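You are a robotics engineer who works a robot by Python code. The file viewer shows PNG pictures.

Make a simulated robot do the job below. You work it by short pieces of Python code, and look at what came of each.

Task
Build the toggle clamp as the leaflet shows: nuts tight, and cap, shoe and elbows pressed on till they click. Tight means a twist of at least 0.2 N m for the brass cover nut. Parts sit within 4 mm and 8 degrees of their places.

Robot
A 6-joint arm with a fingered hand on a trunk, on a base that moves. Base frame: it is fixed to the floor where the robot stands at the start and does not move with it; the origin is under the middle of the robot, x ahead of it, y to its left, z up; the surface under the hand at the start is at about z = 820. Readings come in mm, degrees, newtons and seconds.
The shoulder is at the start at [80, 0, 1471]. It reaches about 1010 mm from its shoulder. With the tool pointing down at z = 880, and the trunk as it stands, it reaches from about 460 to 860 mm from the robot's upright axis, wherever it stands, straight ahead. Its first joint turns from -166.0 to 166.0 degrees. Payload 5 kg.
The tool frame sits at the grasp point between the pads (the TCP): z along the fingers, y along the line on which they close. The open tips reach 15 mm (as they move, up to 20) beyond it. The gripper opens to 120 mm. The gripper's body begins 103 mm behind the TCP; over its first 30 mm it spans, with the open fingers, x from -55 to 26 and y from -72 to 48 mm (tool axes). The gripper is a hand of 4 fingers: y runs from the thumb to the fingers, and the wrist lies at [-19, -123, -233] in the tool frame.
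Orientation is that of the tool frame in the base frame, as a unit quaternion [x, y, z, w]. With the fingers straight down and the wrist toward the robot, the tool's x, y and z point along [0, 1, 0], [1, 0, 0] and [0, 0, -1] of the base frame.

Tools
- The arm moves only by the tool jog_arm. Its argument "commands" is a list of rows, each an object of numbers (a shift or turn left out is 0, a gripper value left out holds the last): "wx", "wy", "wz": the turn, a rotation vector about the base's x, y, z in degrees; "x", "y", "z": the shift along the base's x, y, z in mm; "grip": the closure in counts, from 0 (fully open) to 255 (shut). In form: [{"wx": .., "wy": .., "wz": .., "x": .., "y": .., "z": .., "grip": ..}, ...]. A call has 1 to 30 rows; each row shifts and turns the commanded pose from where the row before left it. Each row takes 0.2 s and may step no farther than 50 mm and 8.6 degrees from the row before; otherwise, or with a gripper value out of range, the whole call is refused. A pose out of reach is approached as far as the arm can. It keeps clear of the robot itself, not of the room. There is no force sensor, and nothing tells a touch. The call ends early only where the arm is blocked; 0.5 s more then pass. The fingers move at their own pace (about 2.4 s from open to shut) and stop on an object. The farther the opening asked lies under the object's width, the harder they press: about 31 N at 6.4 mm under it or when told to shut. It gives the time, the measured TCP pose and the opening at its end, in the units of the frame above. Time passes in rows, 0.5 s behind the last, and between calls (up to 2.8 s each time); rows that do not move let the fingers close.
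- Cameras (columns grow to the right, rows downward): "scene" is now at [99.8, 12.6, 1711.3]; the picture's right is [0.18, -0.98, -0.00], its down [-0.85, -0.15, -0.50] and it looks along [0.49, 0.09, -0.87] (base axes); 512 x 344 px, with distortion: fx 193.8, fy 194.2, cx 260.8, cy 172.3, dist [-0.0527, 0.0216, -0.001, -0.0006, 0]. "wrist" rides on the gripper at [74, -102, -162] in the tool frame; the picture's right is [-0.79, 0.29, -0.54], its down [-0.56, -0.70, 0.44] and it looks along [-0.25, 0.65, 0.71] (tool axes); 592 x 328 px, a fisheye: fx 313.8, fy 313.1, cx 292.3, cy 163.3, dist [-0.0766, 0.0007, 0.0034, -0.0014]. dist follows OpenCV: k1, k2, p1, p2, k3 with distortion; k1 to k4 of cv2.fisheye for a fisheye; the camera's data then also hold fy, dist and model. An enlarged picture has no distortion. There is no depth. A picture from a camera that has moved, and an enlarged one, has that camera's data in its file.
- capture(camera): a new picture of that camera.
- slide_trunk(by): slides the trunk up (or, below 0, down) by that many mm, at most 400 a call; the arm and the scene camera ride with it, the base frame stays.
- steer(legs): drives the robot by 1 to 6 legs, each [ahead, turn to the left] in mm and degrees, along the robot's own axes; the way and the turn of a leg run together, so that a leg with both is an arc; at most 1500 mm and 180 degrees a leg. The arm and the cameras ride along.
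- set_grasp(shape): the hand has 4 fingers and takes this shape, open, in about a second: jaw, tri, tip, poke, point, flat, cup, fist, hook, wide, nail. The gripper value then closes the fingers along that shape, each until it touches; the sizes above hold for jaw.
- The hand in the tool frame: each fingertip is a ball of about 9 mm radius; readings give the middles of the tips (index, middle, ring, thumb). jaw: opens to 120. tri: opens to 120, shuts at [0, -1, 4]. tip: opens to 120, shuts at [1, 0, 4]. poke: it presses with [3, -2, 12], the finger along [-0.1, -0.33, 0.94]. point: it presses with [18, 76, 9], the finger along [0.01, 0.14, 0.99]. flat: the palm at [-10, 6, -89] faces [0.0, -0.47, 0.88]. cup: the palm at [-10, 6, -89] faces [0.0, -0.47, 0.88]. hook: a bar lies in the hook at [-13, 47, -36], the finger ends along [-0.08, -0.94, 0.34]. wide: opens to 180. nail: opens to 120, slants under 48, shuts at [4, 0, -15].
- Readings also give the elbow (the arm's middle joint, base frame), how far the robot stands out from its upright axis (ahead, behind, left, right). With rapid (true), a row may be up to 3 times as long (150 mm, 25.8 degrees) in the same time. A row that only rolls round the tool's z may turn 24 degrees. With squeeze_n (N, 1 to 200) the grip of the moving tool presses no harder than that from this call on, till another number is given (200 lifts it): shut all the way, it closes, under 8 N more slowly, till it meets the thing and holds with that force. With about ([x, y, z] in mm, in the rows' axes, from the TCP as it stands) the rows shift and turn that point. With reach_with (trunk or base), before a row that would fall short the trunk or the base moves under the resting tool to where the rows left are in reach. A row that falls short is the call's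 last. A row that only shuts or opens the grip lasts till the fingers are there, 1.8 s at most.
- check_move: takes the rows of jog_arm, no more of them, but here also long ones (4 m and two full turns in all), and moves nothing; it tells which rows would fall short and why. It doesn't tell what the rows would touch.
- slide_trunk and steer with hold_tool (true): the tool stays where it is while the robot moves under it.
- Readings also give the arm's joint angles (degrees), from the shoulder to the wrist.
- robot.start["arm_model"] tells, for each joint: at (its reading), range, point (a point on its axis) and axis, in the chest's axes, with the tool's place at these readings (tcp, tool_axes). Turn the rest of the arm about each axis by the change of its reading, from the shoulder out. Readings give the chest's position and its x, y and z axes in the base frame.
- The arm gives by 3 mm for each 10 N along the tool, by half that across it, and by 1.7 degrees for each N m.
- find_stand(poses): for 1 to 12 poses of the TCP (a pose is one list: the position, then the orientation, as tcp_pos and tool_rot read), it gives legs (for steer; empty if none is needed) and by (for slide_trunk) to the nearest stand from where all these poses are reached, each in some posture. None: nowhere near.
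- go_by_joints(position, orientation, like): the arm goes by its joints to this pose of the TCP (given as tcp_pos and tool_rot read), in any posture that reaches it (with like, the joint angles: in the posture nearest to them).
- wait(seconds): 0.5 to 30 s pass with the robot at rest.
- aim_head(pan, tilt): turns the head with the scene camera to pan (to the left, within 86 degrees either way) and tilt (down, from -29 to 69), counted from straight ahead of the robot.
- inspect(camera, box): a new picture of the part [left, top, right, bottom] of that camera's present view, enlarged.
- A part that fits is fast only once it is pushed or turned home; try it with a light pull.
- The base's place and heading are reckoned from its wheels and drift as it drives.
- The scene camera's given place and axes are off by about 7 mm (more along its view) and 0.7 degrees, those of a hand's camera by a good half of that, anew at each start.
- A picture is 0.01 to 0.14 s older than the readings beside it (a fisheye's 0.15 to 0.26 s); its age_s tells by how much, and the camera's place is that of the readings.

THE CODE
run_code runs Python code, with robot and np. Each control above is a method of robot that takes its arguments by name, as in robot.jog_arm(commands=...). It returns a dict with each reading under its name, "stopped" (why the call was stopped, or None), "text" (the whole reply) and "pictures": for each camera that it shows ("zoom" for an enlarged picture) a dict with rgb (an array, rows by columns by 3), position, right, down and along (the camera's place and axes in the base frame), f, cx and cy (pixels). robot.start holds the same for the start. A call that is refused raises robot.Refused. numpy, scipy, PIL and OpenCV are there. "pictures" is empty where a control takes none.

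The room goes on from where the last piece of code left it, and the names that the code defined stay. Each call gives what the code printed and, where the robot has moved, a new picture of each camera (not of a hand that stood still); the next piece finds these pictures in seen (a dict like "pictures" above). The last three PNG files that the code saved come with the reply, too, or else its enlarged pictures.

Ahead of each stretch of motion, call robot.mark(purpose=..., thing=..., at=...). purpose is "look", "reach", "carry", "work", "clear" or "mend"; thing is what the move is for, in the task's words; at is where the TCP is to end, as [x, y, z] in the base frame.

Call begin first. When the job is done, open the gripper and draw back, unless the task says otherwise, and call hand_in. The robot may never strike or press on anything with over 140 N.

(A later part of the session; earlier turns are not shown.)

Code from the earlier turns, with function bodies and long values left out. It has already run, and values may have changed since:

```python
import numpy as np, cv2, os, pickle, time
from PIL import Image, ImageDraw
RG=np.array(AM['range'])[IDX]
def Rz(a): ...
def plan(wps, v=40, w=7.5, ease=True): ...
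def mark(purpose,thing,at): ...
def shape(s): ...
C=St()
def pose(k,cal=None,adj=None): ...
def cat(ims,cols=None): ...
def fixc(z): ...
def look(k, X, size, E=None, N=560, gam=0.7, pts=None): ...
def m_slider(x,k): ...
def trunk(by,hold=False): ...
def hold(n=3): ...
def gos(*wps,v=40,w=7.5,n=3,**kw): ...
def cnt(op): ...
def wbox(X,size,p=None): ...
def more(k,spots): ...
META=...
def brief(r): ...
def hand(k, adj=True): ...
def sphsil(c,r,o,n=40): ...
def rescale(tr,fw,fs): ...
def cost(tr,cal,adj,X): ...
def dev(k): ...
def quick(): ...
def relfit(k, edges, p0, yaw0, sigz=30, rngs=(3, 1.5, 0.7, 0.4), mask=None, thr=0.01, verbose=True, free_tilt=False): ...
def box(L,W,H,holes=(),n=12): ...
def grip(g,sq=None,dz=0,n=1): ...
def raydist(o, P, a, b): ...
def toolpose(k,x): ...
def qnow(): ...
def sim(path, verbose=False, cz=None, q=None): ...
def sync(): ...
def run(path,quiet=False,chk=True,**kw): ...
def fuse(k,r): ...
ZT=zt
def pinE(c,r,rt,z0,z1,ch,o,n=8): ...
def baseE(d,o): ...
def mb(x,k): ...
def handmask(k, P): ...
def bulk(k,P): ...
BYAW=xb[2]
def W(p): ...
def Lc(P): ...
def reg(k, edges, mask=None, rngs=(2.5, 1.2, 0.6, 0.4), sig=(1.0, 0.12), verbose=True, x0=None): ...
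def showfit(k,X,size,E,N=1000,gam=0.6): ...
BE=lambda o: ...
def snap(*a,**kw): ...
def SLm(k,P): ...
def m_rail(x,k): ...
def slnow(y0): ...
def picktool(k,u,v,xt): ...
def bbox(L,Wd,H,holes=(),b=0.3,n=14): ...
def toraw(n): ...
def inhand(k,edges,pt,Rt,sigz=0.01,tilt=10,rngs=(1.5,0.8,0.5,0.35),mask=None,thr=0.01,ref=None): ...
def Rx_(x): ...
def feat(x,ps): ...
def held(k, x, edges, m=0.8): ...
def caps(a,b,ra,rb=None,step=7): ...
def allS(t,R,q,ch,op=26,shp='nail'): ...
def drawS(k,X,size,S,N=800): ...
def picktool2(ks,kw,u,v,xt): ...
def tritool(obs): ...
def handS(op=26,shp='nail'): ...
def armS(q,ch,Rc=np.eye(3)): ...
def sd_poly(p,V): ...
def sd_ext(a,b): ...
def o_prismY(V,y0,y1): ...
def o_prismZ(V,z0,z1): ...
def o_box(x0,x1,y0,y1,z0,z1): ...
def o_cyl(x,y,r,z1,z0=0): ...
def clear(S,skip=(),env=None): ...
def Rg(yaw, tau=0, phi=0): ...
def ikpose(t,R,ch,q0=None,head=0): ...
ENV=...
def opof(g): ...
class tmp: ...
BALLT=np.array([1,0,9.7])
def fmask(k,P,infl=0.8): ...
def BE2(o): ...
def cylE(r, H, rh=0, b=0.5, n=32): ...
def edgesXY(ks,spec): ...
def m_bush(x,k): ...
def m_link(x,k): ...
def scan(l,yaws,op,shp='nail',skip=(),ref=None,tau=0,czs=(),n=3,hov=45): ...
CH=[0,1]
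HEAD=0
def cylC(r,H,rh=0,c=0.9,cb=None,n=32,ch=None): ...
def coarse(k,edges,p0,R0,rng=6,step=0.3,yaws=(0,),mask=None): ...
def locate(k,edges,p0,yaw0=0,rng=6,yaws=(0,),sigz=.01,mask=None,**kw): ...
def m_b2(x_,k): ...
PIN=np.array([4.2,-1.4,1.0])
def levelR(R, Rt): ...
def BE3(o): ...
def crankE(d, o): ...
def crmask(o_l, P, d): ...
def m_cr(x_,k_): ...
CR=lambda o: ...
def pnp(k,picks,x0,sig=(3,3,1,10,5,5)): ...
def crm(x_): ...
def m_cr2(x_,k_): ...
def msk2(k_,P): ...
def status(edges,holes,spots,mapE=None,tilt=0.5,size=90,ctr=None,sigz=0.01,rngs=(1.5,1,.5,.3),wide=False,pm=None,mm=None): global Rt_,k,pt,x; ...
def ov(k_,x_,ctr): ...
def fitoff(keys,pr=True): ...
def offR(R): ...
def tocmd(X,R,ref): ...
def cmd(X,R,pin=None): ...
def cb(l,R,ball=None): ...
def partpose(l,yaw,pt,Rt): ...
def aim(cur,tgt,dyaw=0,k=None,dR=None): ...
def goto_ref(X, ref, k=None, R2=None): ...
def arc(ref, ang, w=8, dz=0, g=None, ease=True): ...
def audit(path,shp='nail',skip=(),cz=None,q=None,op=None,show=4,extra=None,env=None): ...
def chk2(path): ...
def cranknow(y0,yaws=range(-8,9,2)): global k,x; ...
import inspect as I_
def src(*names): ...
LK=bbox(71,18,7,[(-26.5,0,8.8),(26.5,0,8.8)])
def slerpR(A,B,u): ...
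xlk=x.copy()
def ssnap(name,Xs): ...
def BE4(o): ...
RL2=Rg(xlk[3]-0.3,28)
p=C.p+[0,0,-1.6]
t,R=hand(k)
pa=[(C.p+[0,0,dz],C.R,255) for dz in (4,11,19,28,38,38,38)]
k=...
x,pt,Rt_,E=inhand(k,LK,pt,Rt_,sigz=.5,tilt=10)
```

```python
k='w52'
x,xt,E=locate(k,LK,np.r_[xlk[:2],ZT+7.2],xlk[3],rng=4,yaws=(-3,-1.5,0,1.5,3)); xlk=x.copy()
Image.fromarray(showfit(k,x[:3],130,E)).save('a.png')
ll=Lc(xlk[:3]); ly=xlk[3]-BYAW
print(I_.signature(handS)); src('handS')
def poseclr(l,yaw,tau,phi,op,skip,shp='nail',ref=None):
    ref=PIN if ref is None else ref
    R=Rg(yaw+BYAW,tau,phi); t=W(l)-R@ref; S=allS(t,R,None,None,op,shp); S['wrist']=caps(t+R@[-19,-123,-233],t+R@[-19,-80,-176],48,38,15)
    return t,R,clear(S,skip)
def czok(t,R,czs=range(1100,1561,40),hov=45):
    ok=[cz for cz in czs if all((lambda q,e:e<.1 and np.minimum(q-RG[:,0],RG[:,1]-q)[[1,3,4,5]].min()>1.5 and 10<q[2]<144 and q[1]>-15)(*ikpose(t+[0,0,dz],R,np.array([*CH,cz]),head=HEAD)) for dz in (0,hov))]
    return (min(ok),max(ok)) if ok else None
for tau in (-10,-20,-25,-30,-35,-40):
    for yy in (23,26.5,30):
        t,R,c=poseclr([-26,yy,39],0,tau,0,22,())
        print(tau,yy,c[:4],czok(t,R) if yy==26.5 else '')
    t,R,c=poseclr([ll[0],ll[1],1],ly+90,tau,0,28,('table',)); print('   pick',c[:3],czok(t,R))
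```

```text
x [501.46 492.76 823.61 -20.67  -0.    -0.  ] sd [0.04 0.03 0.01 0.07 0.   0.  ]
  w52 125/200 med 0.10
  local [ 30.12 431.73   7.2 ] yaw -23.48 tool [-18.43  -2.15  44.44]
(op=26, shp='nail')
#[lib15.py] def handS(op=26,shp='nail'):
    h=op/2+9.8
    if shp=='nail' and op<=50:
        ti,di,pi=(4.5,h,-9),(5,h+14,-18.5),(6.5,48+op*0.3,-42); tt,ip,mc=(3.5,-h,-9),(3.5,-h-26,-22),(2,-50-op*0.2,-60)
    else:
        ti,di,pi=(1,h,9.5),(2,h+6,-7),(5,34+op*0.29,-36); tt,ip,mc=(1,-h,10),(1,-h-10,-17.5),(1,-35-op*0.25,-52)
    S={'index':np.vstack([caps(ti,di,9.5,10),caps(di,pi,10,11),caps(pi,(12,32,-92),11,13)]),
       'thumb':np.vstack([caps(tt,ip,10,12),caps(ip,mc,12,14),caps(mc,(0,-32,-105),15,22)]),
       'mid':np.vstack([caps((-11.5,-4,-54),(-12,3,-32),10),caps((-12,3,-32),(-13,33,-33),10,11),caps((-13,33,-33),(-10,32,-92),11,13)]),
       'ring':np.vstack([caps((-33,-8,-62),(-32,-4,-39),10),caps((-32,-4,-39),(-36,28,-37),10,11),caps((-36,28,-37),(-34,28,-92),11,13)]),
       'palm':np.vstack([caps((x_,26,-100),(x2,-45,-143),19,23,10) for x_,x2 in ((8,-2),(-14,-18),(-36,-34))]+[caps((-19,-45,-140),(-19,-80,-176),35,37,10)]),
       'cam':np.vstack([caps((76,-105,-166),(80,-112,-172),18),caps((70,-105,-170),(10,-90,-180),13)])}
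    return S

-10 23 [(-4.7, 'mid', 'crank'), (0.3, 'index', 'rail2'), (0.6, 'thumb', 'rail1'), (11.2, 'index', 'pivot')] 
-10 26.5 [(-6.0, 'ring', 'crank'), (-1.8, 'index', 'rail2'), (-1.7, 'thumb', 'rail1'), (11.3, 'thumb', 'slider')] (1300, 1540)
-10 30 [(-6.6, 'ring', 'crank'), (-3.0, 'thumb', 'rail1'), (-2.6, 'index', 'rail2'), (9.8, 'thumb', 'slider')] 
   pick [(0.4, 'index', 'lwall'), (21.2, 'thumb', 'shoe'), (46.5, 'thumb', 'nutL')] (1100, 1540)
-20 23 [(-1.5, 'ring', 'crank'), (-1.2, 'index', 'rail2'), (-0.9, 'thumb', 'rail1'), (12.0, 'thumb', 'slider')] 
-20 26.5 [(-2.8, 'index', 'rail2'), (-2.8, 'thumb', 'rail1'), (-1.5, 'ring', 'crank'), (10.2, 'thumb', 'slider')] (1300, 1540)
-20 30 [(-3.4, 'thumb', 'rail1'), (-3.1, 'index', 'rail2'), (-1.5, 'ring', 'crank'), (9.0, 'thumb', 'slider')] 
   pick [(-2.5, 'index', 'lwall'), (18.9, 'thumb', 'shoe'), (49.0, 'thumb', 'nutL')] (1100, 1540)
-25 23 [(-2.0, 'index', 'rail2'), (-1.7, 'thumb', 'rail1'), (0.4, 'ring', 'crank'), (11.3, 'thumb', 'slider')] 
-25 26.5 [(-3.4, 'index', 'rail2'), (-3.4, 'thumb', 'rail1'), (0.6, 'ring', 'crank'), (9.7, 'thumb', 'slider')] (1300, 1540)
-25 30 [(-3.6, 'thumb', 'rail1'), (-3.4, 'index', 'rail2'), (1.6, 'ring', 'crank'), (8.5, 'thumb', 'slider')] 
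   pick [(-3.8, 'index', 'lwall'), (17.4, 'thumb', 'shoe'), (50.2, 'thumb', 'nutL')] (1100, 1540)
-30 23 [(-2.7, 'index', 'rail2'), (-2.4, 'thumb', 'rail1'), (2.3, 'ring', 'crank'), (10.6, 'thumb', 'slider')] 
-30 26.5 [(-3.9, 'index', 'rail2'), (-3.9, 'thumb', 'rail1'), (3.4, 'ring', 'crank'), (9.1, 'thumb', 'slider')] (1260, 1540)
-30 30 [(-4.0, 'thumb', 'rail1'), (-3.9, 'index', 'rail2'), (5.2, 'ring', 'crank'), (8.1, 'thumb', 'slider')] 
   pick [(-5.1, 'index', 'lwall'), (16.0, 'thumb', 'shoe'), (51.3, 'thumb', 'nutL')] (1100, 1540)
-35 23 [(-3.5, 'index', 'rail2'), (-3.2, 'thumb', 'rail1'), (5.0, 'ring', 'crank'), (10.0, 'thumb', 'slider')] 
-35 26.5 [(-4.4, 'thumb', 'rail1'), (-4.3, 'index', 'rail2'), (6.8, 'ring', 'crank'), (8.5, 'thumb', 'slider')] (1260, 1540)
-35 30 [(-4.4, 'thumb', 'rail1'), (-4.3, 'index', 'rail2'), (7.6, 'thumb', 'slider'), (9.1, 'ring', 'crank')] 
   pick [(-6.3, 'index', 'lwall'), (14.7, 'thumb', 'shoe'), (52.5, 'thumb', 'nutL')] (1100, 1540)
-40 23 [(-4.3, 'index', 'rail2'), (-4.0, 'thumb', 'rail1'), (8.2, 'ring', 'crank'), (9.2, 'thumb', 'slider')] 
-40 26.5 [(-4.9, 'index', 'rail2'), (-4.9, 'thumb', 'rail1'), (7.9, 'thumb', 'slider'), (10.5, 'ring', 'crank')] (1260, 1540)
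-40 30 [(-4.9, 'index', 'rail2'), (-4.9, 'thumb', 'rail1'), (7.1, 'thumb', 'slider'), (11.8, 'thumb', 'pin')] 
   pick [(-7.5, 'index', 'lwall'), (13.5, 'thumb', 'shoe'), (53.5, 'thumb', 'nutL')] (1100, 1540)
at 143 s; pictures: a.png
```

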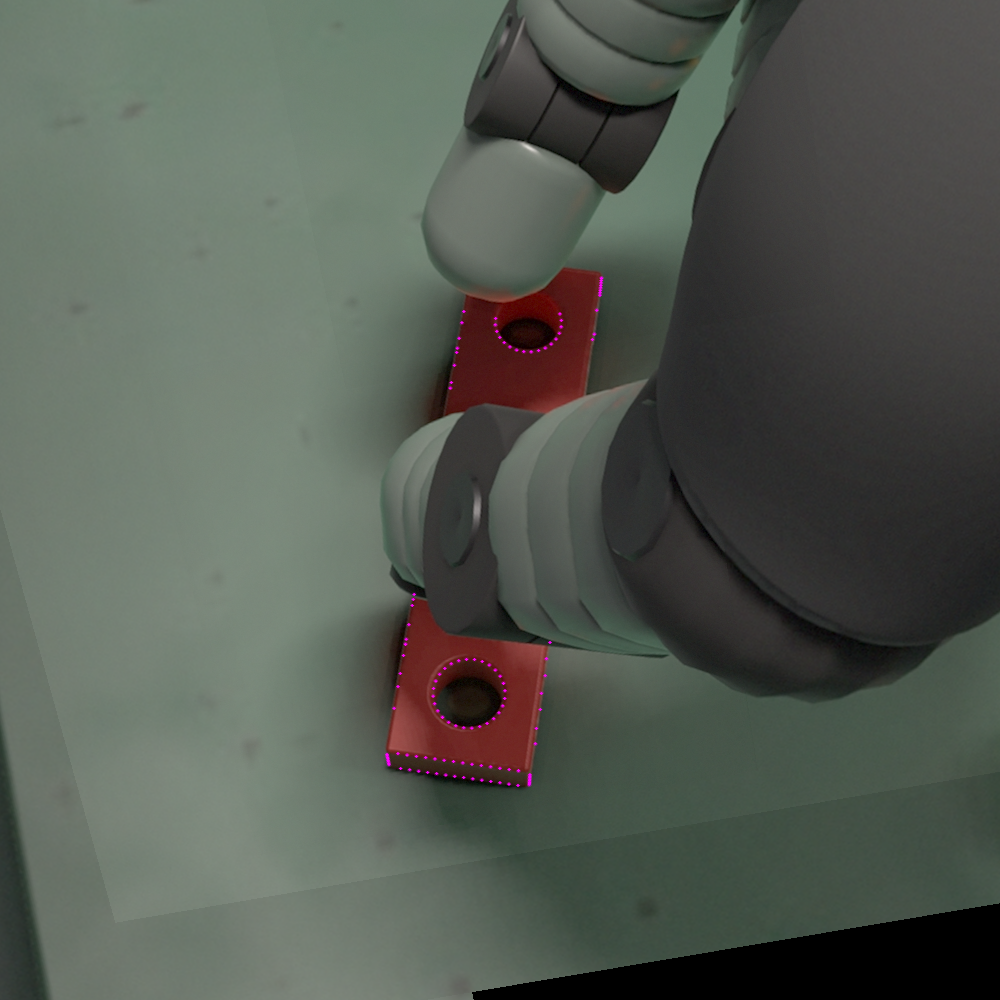

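```python
k='w52'
more(k,[(W([410,500,40]),120),(W([410,500,120]),150),(W([150,500,10]),150),(W([30,500,10]),120)])
ims=[look(k,W([415,500,45]),200,N=700,gam=0.45,pts=[W([417,500,z]) for z in (0,40,80,120)]+[W([417,510,z]) for z in (40,80,120)]+[W([417,520,z]) for z in (40,80,120)]),
     look(k,W([60,495,0]),160,N=700,gam=0.45,pts=[W([x_,500,0]) for x_ in (0,30,60,90,120)])]
cat(ims).save('a.png'); print(Lc(pose(k)[0]))
nk=[k_ for k_ in META if META[k_]['r'].get('shape')=='nail']; print([(k_,META[k_]['r']['opening']) for k_ in nk])
def handover(k_,op,shp):
    t,R=hand(k_); S=allS(t,R,None,None,op,shp); o=pose(k_)[0]; E=[]
    for n in ('index','mid','ring','thumb'):
        for s in S[n]:
            a=s[:3]-o; a/=np.linalg.norm(a); u=np.cross(a,[0,0,1]); u/=np.linalg.norm(u); v=np.cross(a,u); an=np.linspace(0,2*np.pi,24)[:,None]
            P=s[:3]+s[3]*(np.cos(an)*u+np.sin(an)*v); E.append((P,P))
    return look(k_,t+R@[0,10,-30],150,E,N=900)
handim=handover('w28',META['w28']['r']['opening'],'nail'); Image.fromarray(handim).save('b.png')
```

```text
[-65.07 457.47 235.39]
[('w3', 42.7), ('w4', 32.4), ('w5', 32.4), ('w6', 32.6), ('w7', 14.8), ('w8', 14.6), ('w9', 14.6), ('w10', 14.6), ('w1', 63.4), ('w11', 14.6), ('w12', 14.7), ('w13', 30.1), ('w14', 14.0), ('w15', 14.0), ('w16', 27.5), ('w17', 24.5), ('w18', 2.5), ('w19', 2.5), ('w20', 2.5), ('w21', 2.1), ('w22', 2.1), ('w23', 20.4), ('w33', 34.0), ('w34', 34.0), ('w35', 14.7), ('w36', 13.8), ('w37', 13.9), ('w38', 14.1), ('w39', 30.2)]
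at 143 s; pictures: a.png, b.png
```

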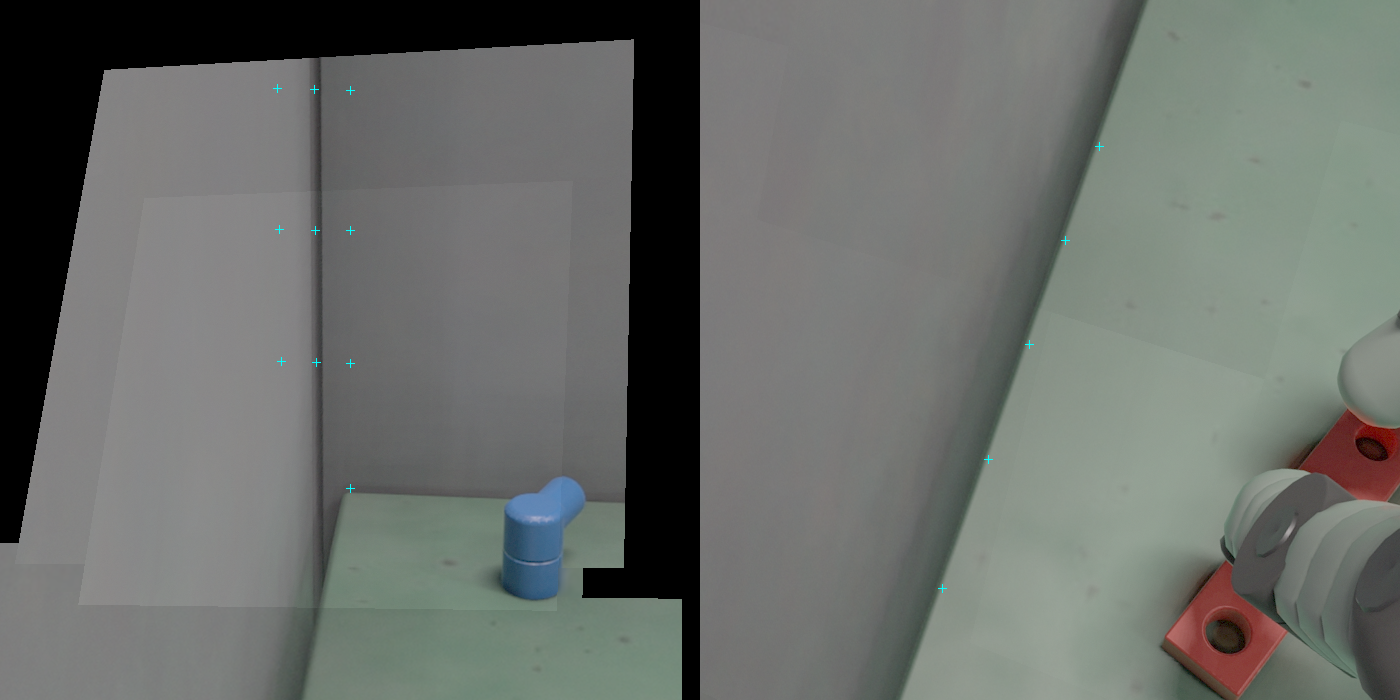

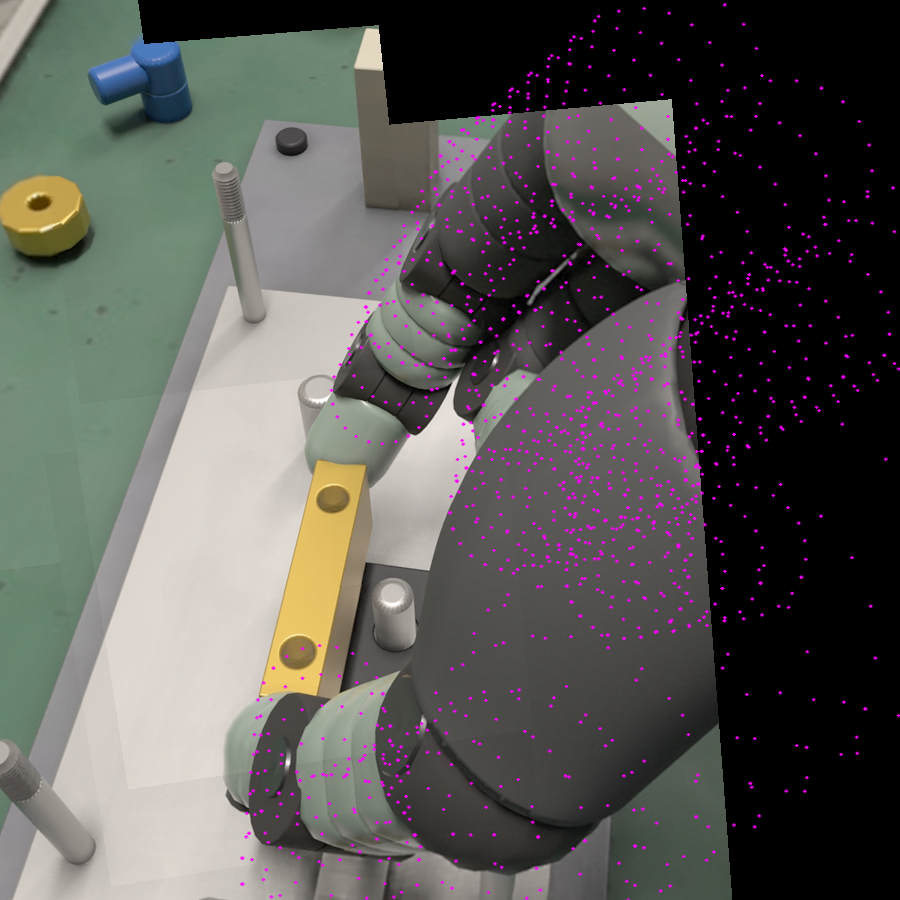

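```python
ims=[]
for k_ in ('w33','w35','w4','w7'):
    t,R=hand(k_); ims.append(look(k_,t+R@[4,0,-6],90,N=650,gam=.55)); print(k_,META[k_]['r']['fingertips'],META[k_]['r']['opening'],META[k_]['g'])
cat(ims,2).save('a.png')
Image.fromarray(handover('w33',34,'nail')).save('b.png')
```

```text
w33 [[3.2, 26.0, -14.2], [-10.6, -3.8, -54.5], [-32.8, -7.5, -66.1], [3.1, -26.9, -17.1]] 34.0 184.0
w35 [[4.9, 14.8, -13.9], [-10.8, -4.4, -65.9], [-33.2, -7.0, -74.1], [3.7, -18.9, -17.3]] 14.7 255
w4 [[3.2, 26.3, -14.5], [-11.9, -4.5, -55.3], [-32.8, -8.2, -65.8], [2.4, -26.2, -16.2]] 32.4 186.0
w7 [[3.5, 15.1, -13.9], [-11.1, -5.5, -65.2], [-33.0, -8.6, -72.8], [3.0, -20.2, -17.4]] 14.8 255
at 143 s; pictures: a.png, b.png
```

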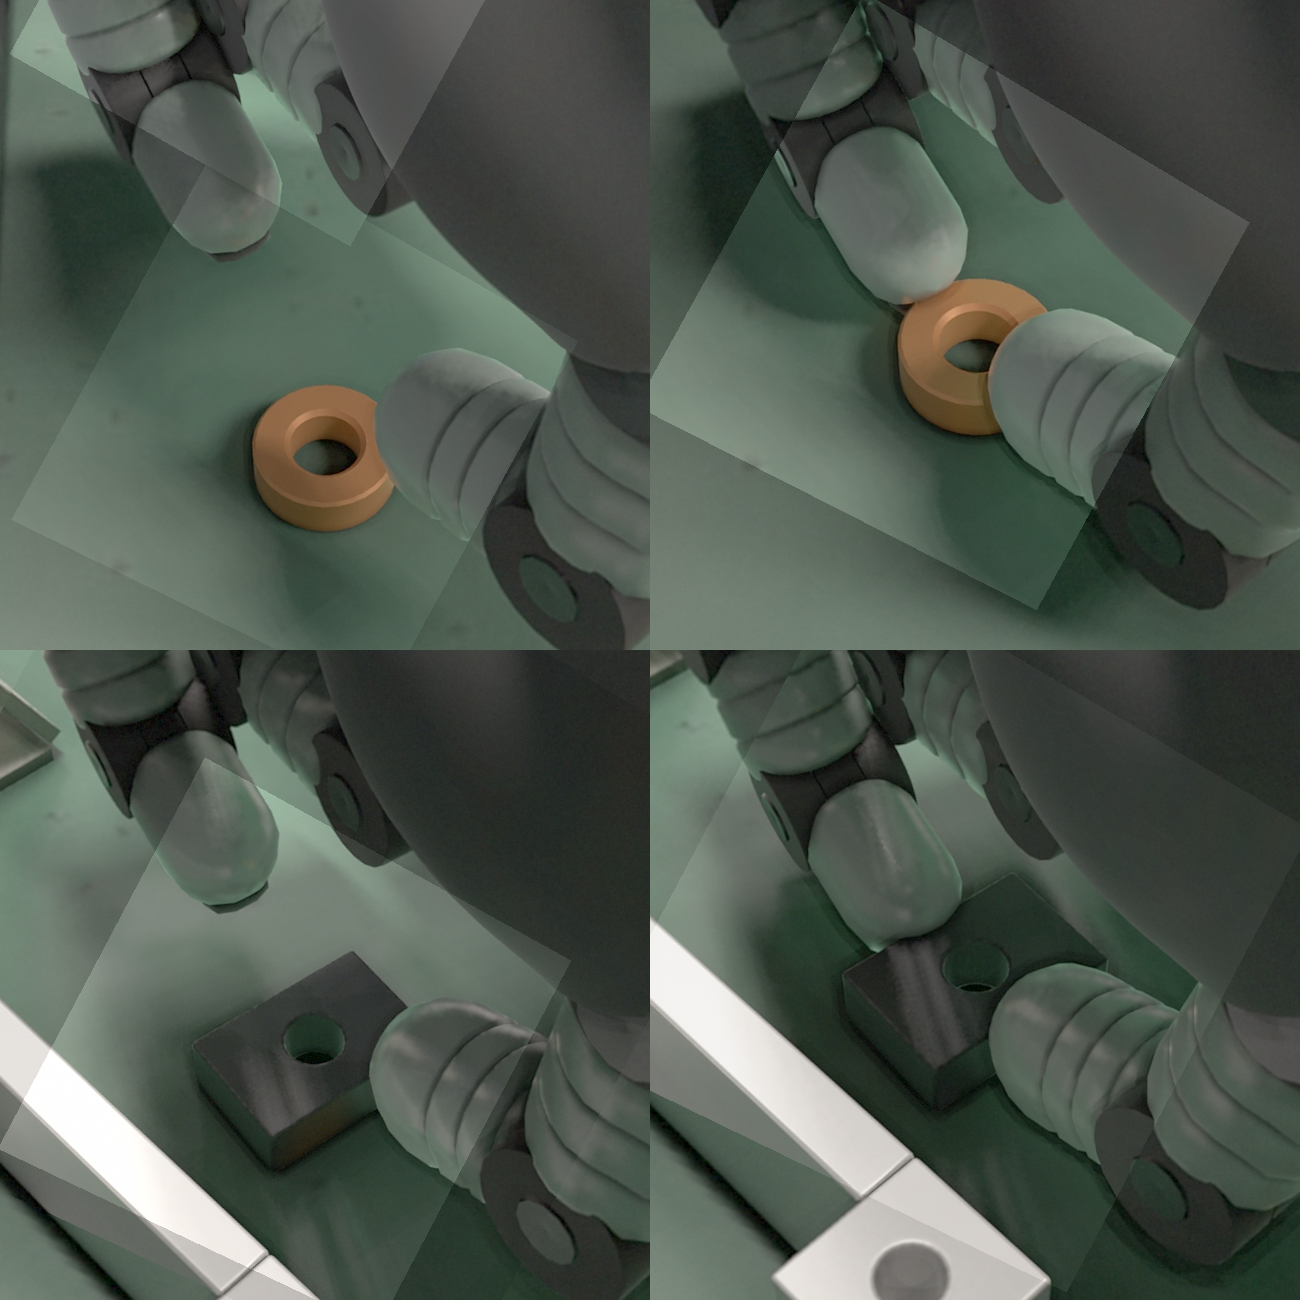

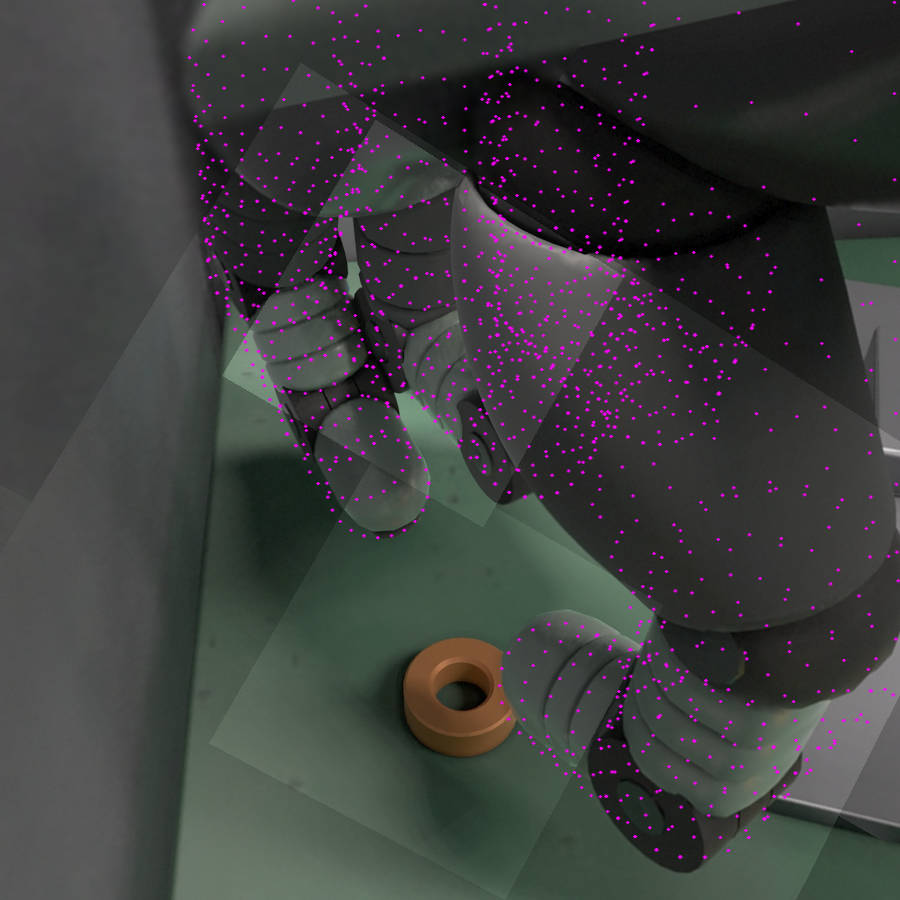

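```python
ENV['lwall']=lambda P: 508-P[:,1]
TAU=-27
for phi in (0,3):
  for op,off in ((28,0),(30,3)):
    l=np.r_[ll[:2],2.2]-Rz(ly+90)@[off,0,0]
    t,R,c=poseclr(l,ly+90,TAU,phi,op,()); print(phi,op,off,c[:4])
for zz in (42,43,44,45):
    print(zz,poseclr([-26,26.7,zz],0,TAU,0,24,())[2][:4])
RP=Rg(xlk[3]+90,TAU)
lp=np.r_[ll[:2],0]-Rz(ly+90)@[2,0,0]
hov=cmd(W(lp+[0,-6,30]),RP)
Rm=Rg(BYAW+22,0); pm_=cmd(W([25,392,75]),Rm)
with tmp(C.p,C.R,0):
    path=plan([(pm_,Rm,cnt(30)),(hov+[0,-12,18],slerpR(Rm,RP,.85),cnt(30)),(hov,RP,cnt(30))],v=30,w=7.5)
    audit(path,'nail',show=5,op=30); audit(path[:7],'nail',show=5,op=110);audit(path[:11],'nail',show=5,op=60); print(chk2(path)); print(np.round(sim(path)[:,:6]))
```

```text
0 28 0 [(1.4, 'thumb', 'table'), (3.7, 'index', 'lwall'), (17.4, 'thumb', 'shoe'), (50.8, 'thumb', 'nutL')]
0 30 3 [(1.4, 'thumb', 'table'), (5.9, 'index', 'lwall'), (14.3, 'thumb', 'shoe'), (48.1, 'thumb', 'nutL')]
3 28 0 [(0.2, 'thumb', 'table'), (5.5, 'index', 'lwall'), (15.1, 'thumb', 'shoe'), (49.8, 'thumb', 'nutL')]
3 30 3 [(0.2, 'thumb', 'table'), (7.7, 'index', 'lwall'), (12.0, 'thumb', 'shoe'), (47.1, 'thumb', 'nutL')]
42 [(-0.7, 'thumb', 'rail1'), (-0.4, 'index', 'rail2'), (4.6, 'ring', 'crank'), (12.2, 'thumb', 'slider')]
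43 [(0.3, 'thumb', 'rail1'), (0.5, 'index', 'rail2'), (5.6, 'ring', 'crank'), (13.1, 'thumb', 'slider')]
44 [(1.3, 'thumb', 'rail1'), (1.5, 'index', 'rail2'), (6.5, 'ring', 'crank'), (13.9, 'thumb', 'slider')]
45 [(2.3, 'thumb', 'rail1'), (2.5, 'index', 'rail2'), (7.5, 'ring', 'crank'), (14.8, 'thumb', 'slider')]
margins [107.3  81.3  59.2 131.   44.1  83. ] err 0.00 max step [1.2 0.6 2.4 2.6 2.6 9.2]
rows 17 [(10.9, 'index', 'lwall', 16), (29.2, 'thumb', 'table', 16), (29.8, 'thumb', 'shoe', 16), (54.3, 'thumb', 'nutL', 16), (84.4, 'index', 'T', 0)]
margins [107.3  81.3  59.5 131.   45.6  83. ] err 0.00 max step [1.2 0.5 1.7 2.6 1.3 9.2]
rows 7 [(31.6, 'cam', 'lwall', 0), (34.0, 'thumb', 'shoe', 5), (36.9, 'thumb', 'table', 0), (47.8, 'index', 'T', 0), (57.8, 'ring', 'nutL', 0)]
margins [107.3  81.3  59.2 131.   44.1  83. ] err 0.00 max step [1.2 0.6 1.7 2.6 2.3 9.2]
rows 11 [(31.6, 'cam', 'lwall', 0), (32.4, 'thumb', 'shoe', 10), (37.2, 'thumb', 'table', 0), (52.8, 'thumb', 'nutL', 10), (69.5, 'index', 'T', 0)]
every row is in reach
[[-57.  16.  81. -33. -66.  89.]
 [-56.  15.  83. -30. -66.  80.]
 [-54.  15.  84. -28. -66.  71.]
 [-53.  15.  85. -25. -66.  62.]
 [-52.  16.  86. -23. -67.  53.]
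 [-52.  16.  87. -20. -68.  45.]
 [-51.  16.  87. -18. -69.  36.]
 [-50.  17.  88. -16. -71.  28.]
 [-50.  17.  87. -16. -70.  22.]
 [-51.  17.  86. -16. -67.  16.]
 [-51.  17.  85. -16. -65.   9.]
 [-51.  17.  85. -15. -63.   3.]
 [-52.  17.  84. -15. -61.  -3.]
 [-52.  17.  83. -14. -58. -10.]
 [-52.  17.  81. -13. -56. -17.]
 [-53.  17.  79. -13. -53. -20.]
 [-53.  17.  78. -13. -52. -22.]]
at 143 s; pictures: scene, wrist
```

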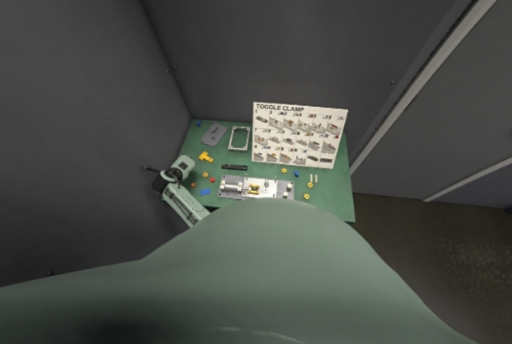

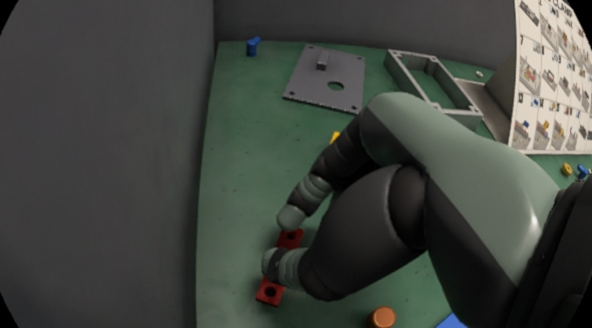

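```python
mark('mend','red link',cmd(W(lp+[0,0,2]),RP))
shape('nail')
path=plan([(pm_,Rm,cnt(30)),(hov+[0,-12,18],slerpR(Rm,RP,.85),cnt(30)),(hov,RP,cnt(30))],v=30,w=7.5)
run(path+[path[-1]]*3,squeeze_n=10)
sp=[(xlk[:3],110),(xlk[:3]+Rz(xlk[3])@[26,0,0],50),(xlk[:3]-Rz(xlk[3])@[26,0,0],50),(C.p,90)]
k=snap(sp,wide=False)
x,xt,E=locate(k,LK,xlk[:3],xlk[3],rng=5,yaws=(-3,-1.5,0,1.5,3))
t,R=hand(k); print(C.r['fingertips'],Lc(t+R@PIN))
Image.fromarray(showfit(k,x[:3]+[0,0,10],150,E)).save('a.png')
```

```text
nail 111.6 [[-0.2, 63.2, 5.6], [-11.9, -4.3, -54.8], [-33.1, -7.3, -65.4], [0.4, -67.4, 2.8]]
t 148.2 tcp [506.0, 482.8, 848.4] yaw 69.6 dev [-3.1 -0.8 -0.8] [-0.35  0.52  0.31] open 28.0 elb [176.3, 124.6, 1074.2] q [-53  17  78 -12 -53 -22] stop None
view w53
x [501.27 489.92 823.61 -20.88   0.    -0.  ] sd [0.05 0.03 0.01 0.08 0.   0.  ]
  w53 142/200 med 0.05
  local [ 29.78 428.9    7.2 ] yaw -23.69 tool [17.32  4.57 20.13]
[[3.5, 23.6, -14.1], [-11.7, -3.9, -55.7], [-33.1, -7.3, -65.4], [3.0, -24.9, -15.4]] [ 30.42 422.36  30.23]
at 148 s; pictures: scene, wrist, a.png
```

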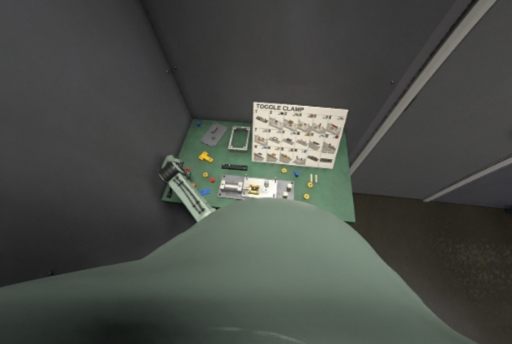

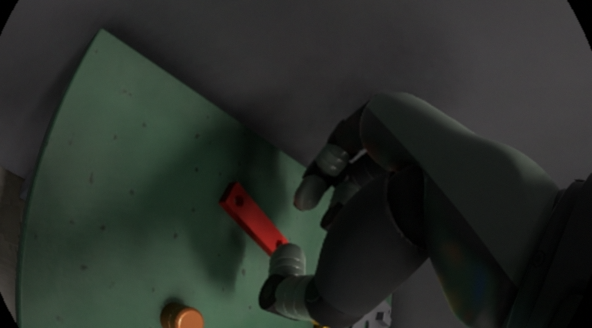

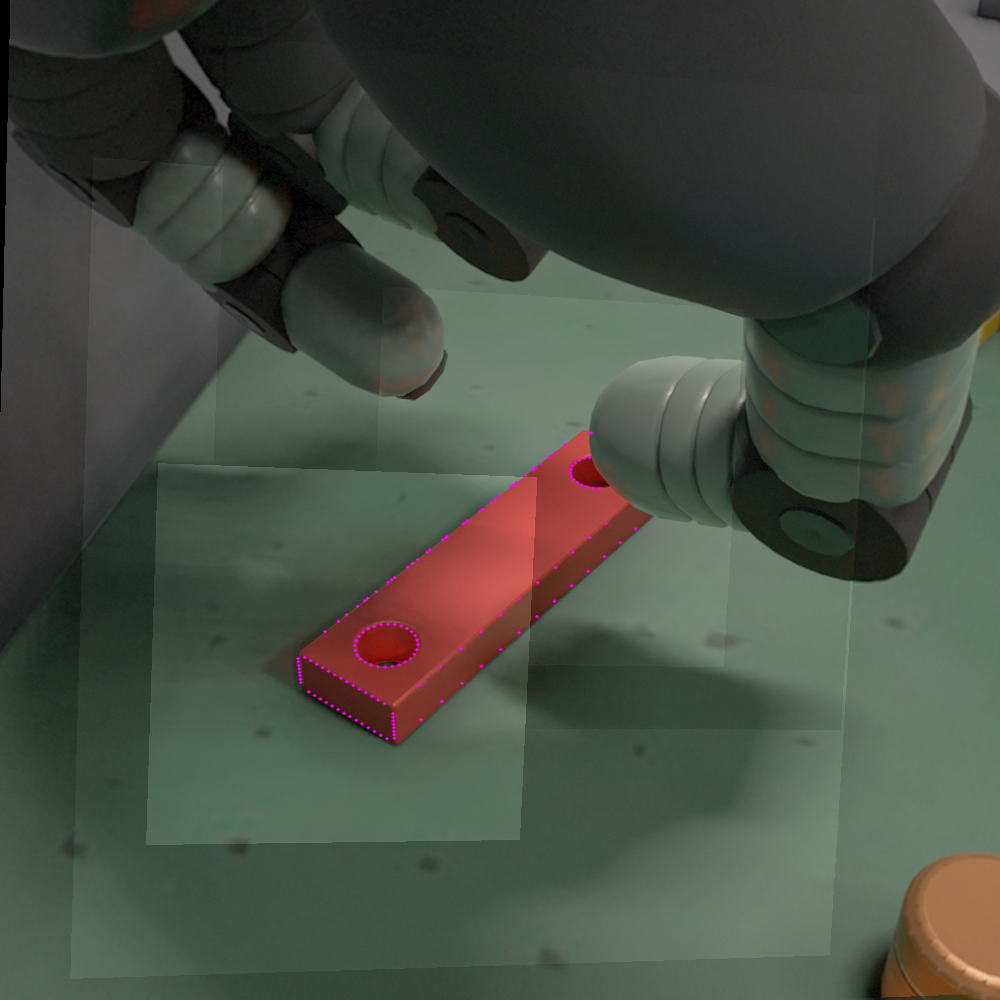

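```python
x2,xt2,E=relfit(k,LK,x[:3],x[3],sigz=3,rngs=(.5,.3),mask=handmask); print(Lc(x2[:3]))
xk=(x+x2)/2
RP2=Rg(xk[3]+90,TAU)
X=xk[:3]-[0,0,7.2]+[0,0,1.6]-Rz(xk[3]+90)@[1.5,0,0]
p,R=goto_ref(X,PIN,k,RP2); print(p-C.p)
pa=plan([(p+[0,0,12],R,C.g),(p,R,C.g)],v=10); audit(pa,'nail',op=28)
mark('mend','red link',p)
run(pa+[pa[-1]]*2)
k=snap(sp,wide=False)
x,xt,E=locate(k,LK,xk[:3],xk[3],rng=3,yaws=(-1.5,0,1.5))
t,R=hand(k); print(C.r['fingertips'],Lc(t+R@PIN))
Image.fromarray(showfit(k,x[:3]+[0,0,5],130,E)).save('a.png')
```

```text
x [500.11 489.42 824.71 -20.88   0.     0.  ] sd [0.26 0.12 0.26 0.08 0.   0.  ]
  w53 145/200 med 0.06
[ 28.6  428.47   8.3 ]
[ -2.07   4.83 -28.08]
margins [110.6  83.6  69.8 149.4  63.7 150.8] err 0.00 max step [0.3 0.3 2.  0.7 1.6 1.1]
rows 4 [(1.2, 'thumb', 'table', 3), (6.6, 'index', 'lwall', 2), (13.8, 'thumb', 'shoe', 3), (49.4, 'thumb', 'nutL', 3)]
t 149.5 tcp [504.2, 486.9, 821.3] yaw 69.5 dev [-2.8 -1.6  0.1] [-0.13  0.22  0.33] open 28.0 elb [175.0, 131.8, 1071.9] q [-54  18  72 -14 -48 -20] stop None
view w54
x [501.29 489.65 824.16 -20.66   0.    -0.  ] sd [0.04 0.03 0.01 0.08 0.   0.  ]
  w54 175/200 med 0.07
  local [ 29.79 428.63   7.75] yaw -23.47 tool [ 1.72  0.85 -3.94]
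[[3.5, 23.6, -14.1], [-11.7, -3.9, -55.7], [-33.1, -7.3, -65.4], [3.0, -24.9, -15.4]] [ 28.91 426.54   2.23]
at 150 s; pictures: scene, wrist, a.png
```

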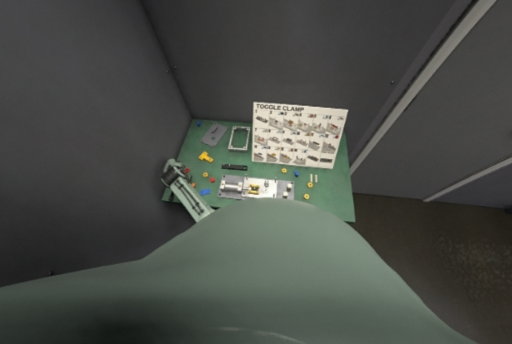

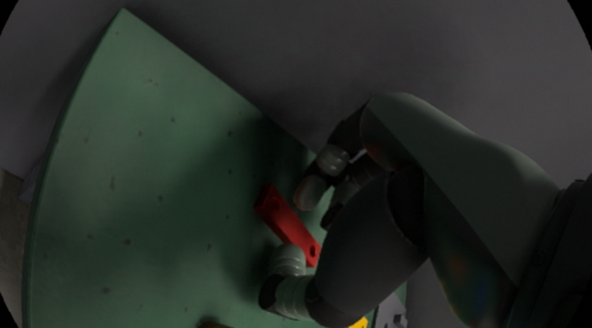

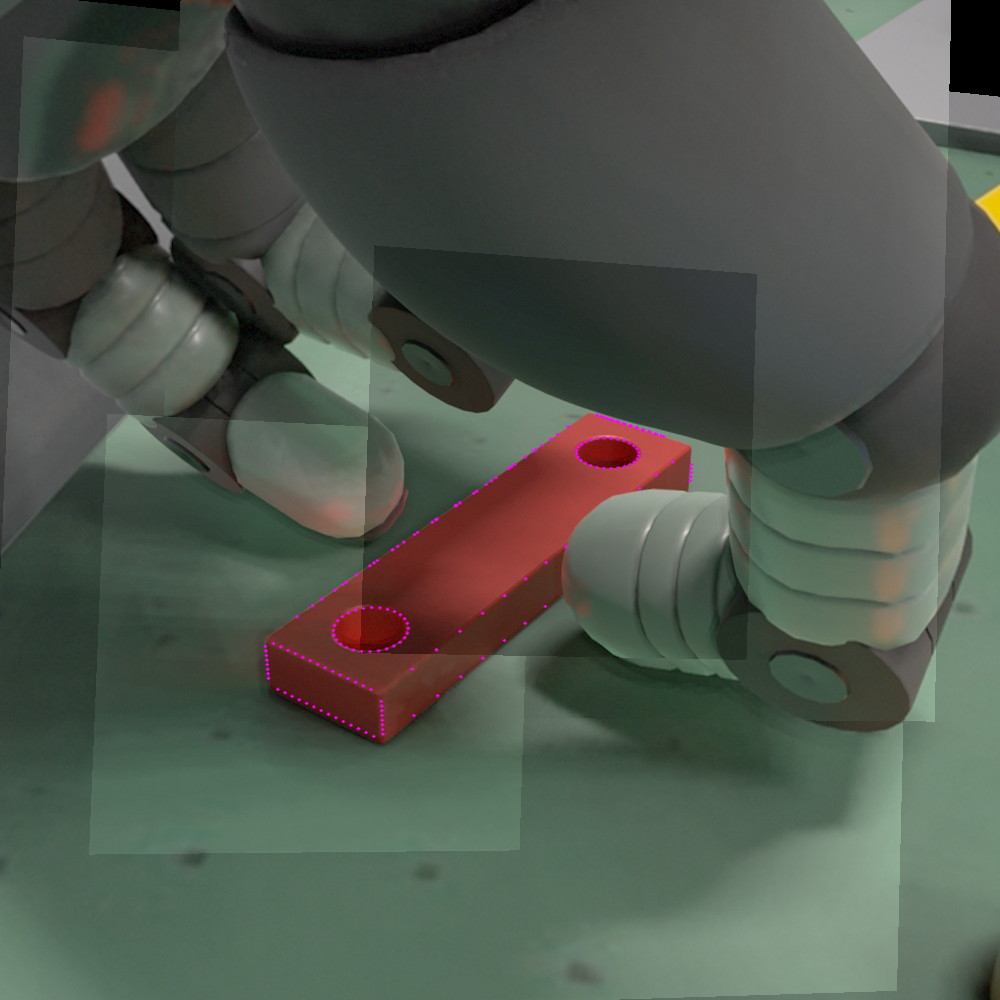

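```python
p=C.p+[0,0,-2.0]
run([(p,C.R,C.g),(p,C.R,C.g),(p,C.R,255),(p,C.R,255),(p,C.R,255)],squeeze_n=7)
k=snap(sp,wide=False)
x,xt,E=locate(k,LK,x[:3],x[3],rng=3,yaws=(-4,-2,0,2,4),sigz=1)
t,R=hand(k); print(C.r['fingertips'],Lc(t+R@PIN))
Image.fromarray(showfit(k,x[:3]+[0,0,5],110,E)).save('a.png')
```

```text
t 151.8 tcp [504.1, 487.2, 819.6] yaw 69.5 dev [-2.9 -1.3  0.4] [-0.13  0.22  0.33] open 11.4 elb [177.9, 131.8, 1076.2] q [-54  18  72 -14 -48 -20] stop None
view w55
x [498.09 485.94 824.72 -19.23   0.     0.  ] sd [0.21 0.08 0.15 0.07 0.   0.  ]
  w55 134/200 med 0.05
  local [ 26.41 425.09   8.31] yaw -22.04 tool [ 1.9  -3.62 -6.39]
[[5.3, 13.0, -13.4], [-11.1, -4.1, -65.5], [-33.3, -6.6, -73.8], [2.8, -19.4, -17.2]] [ 28.47 426.59   0.67]
at 152 s; pictures: scene, wrist, a.png
```

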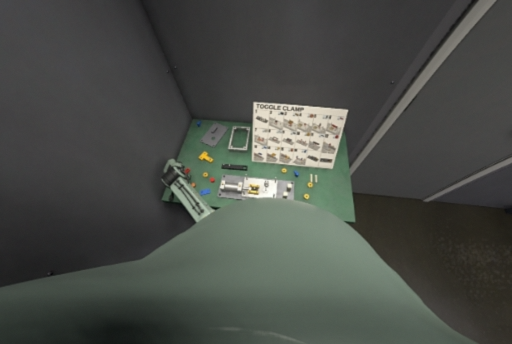

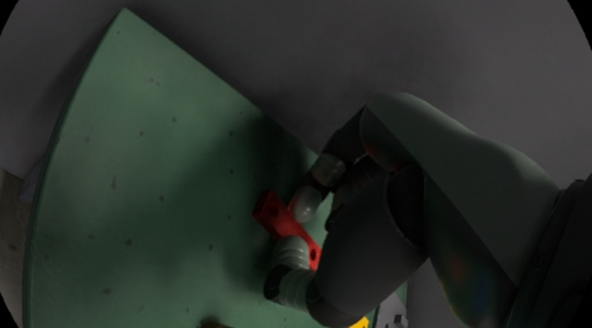

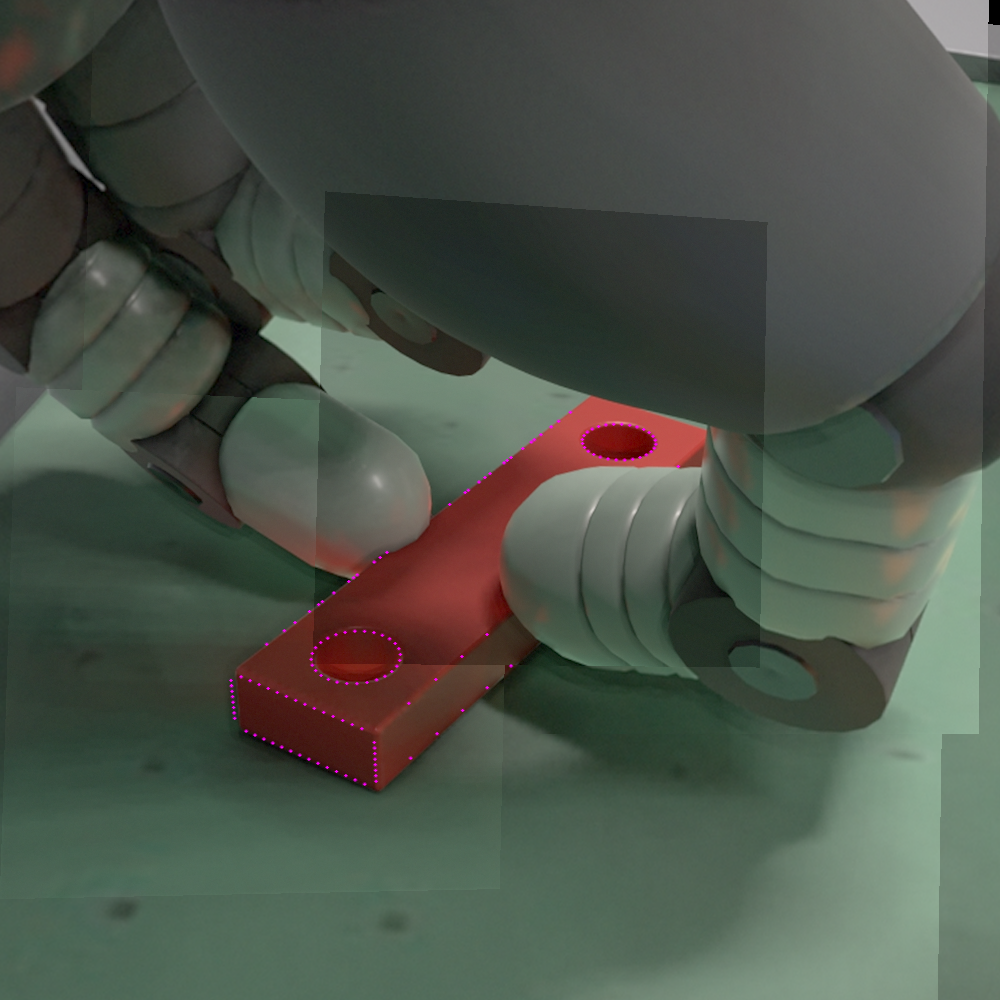

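```python
pt,Rt_=toolpose(k,x)
mark('carry','red link',partpose([-26,26.7,49],-90,pt,Rt_)[0])
pa=[(C.p+[0,-dz*0.25,dz],C.R,255) for dz in (4,11,19,28,38,38,38)]
run(pa)
def hspots(ps,size=50): return [(C.p+offR(C.R)+C.R@(pt+Rt_@np.array(p_,float)),size) for p_ in ps]
k=snap(hspots([[0,0,0]],110)+hspots([[26,0,0],[-26,0,0]]),wide=False)
x,pt,Rt_,E=inhand(k,LK,pt,Rt_,sigz=1,tilt=10,rngs=(2.5,1.5,.8,.5,.3))
print(C.r['fingertips'])
Image.fromarray(showfit(k,x[:3],110,E)).save('a.png')
```

```text
t 153.7 tcp [504.1, 476.8, 857.0] yaw 69.5 dev [-2.9 -2.2 -0.2] [-0.13  0.22  0.33] open 0.2 elb [170.6, 122.6, 1073.7] q [-53  16  80 -12 -54 -22] stop None
view w56
x [497.82 476.52 861.36 -20.8   -0.55   2.2 ] sd [0.65 0.28 0.51 0.31 0.61 0.32]
  w56 60/200 med 0.08
  tool [ 2.66 -3.53 -6.42] local [ 25.68 415.69  44.95] yaw -23.61 tilt [-0.55  2.2 ]
[[6.1, 5.2, -14.9], [-10.8, -3.8, -57.2], [-33.1, -8.1, -67.0], [2.2, -10.1, -17.1]]
at 154 s; pictures: scene, wrist, a.png
```

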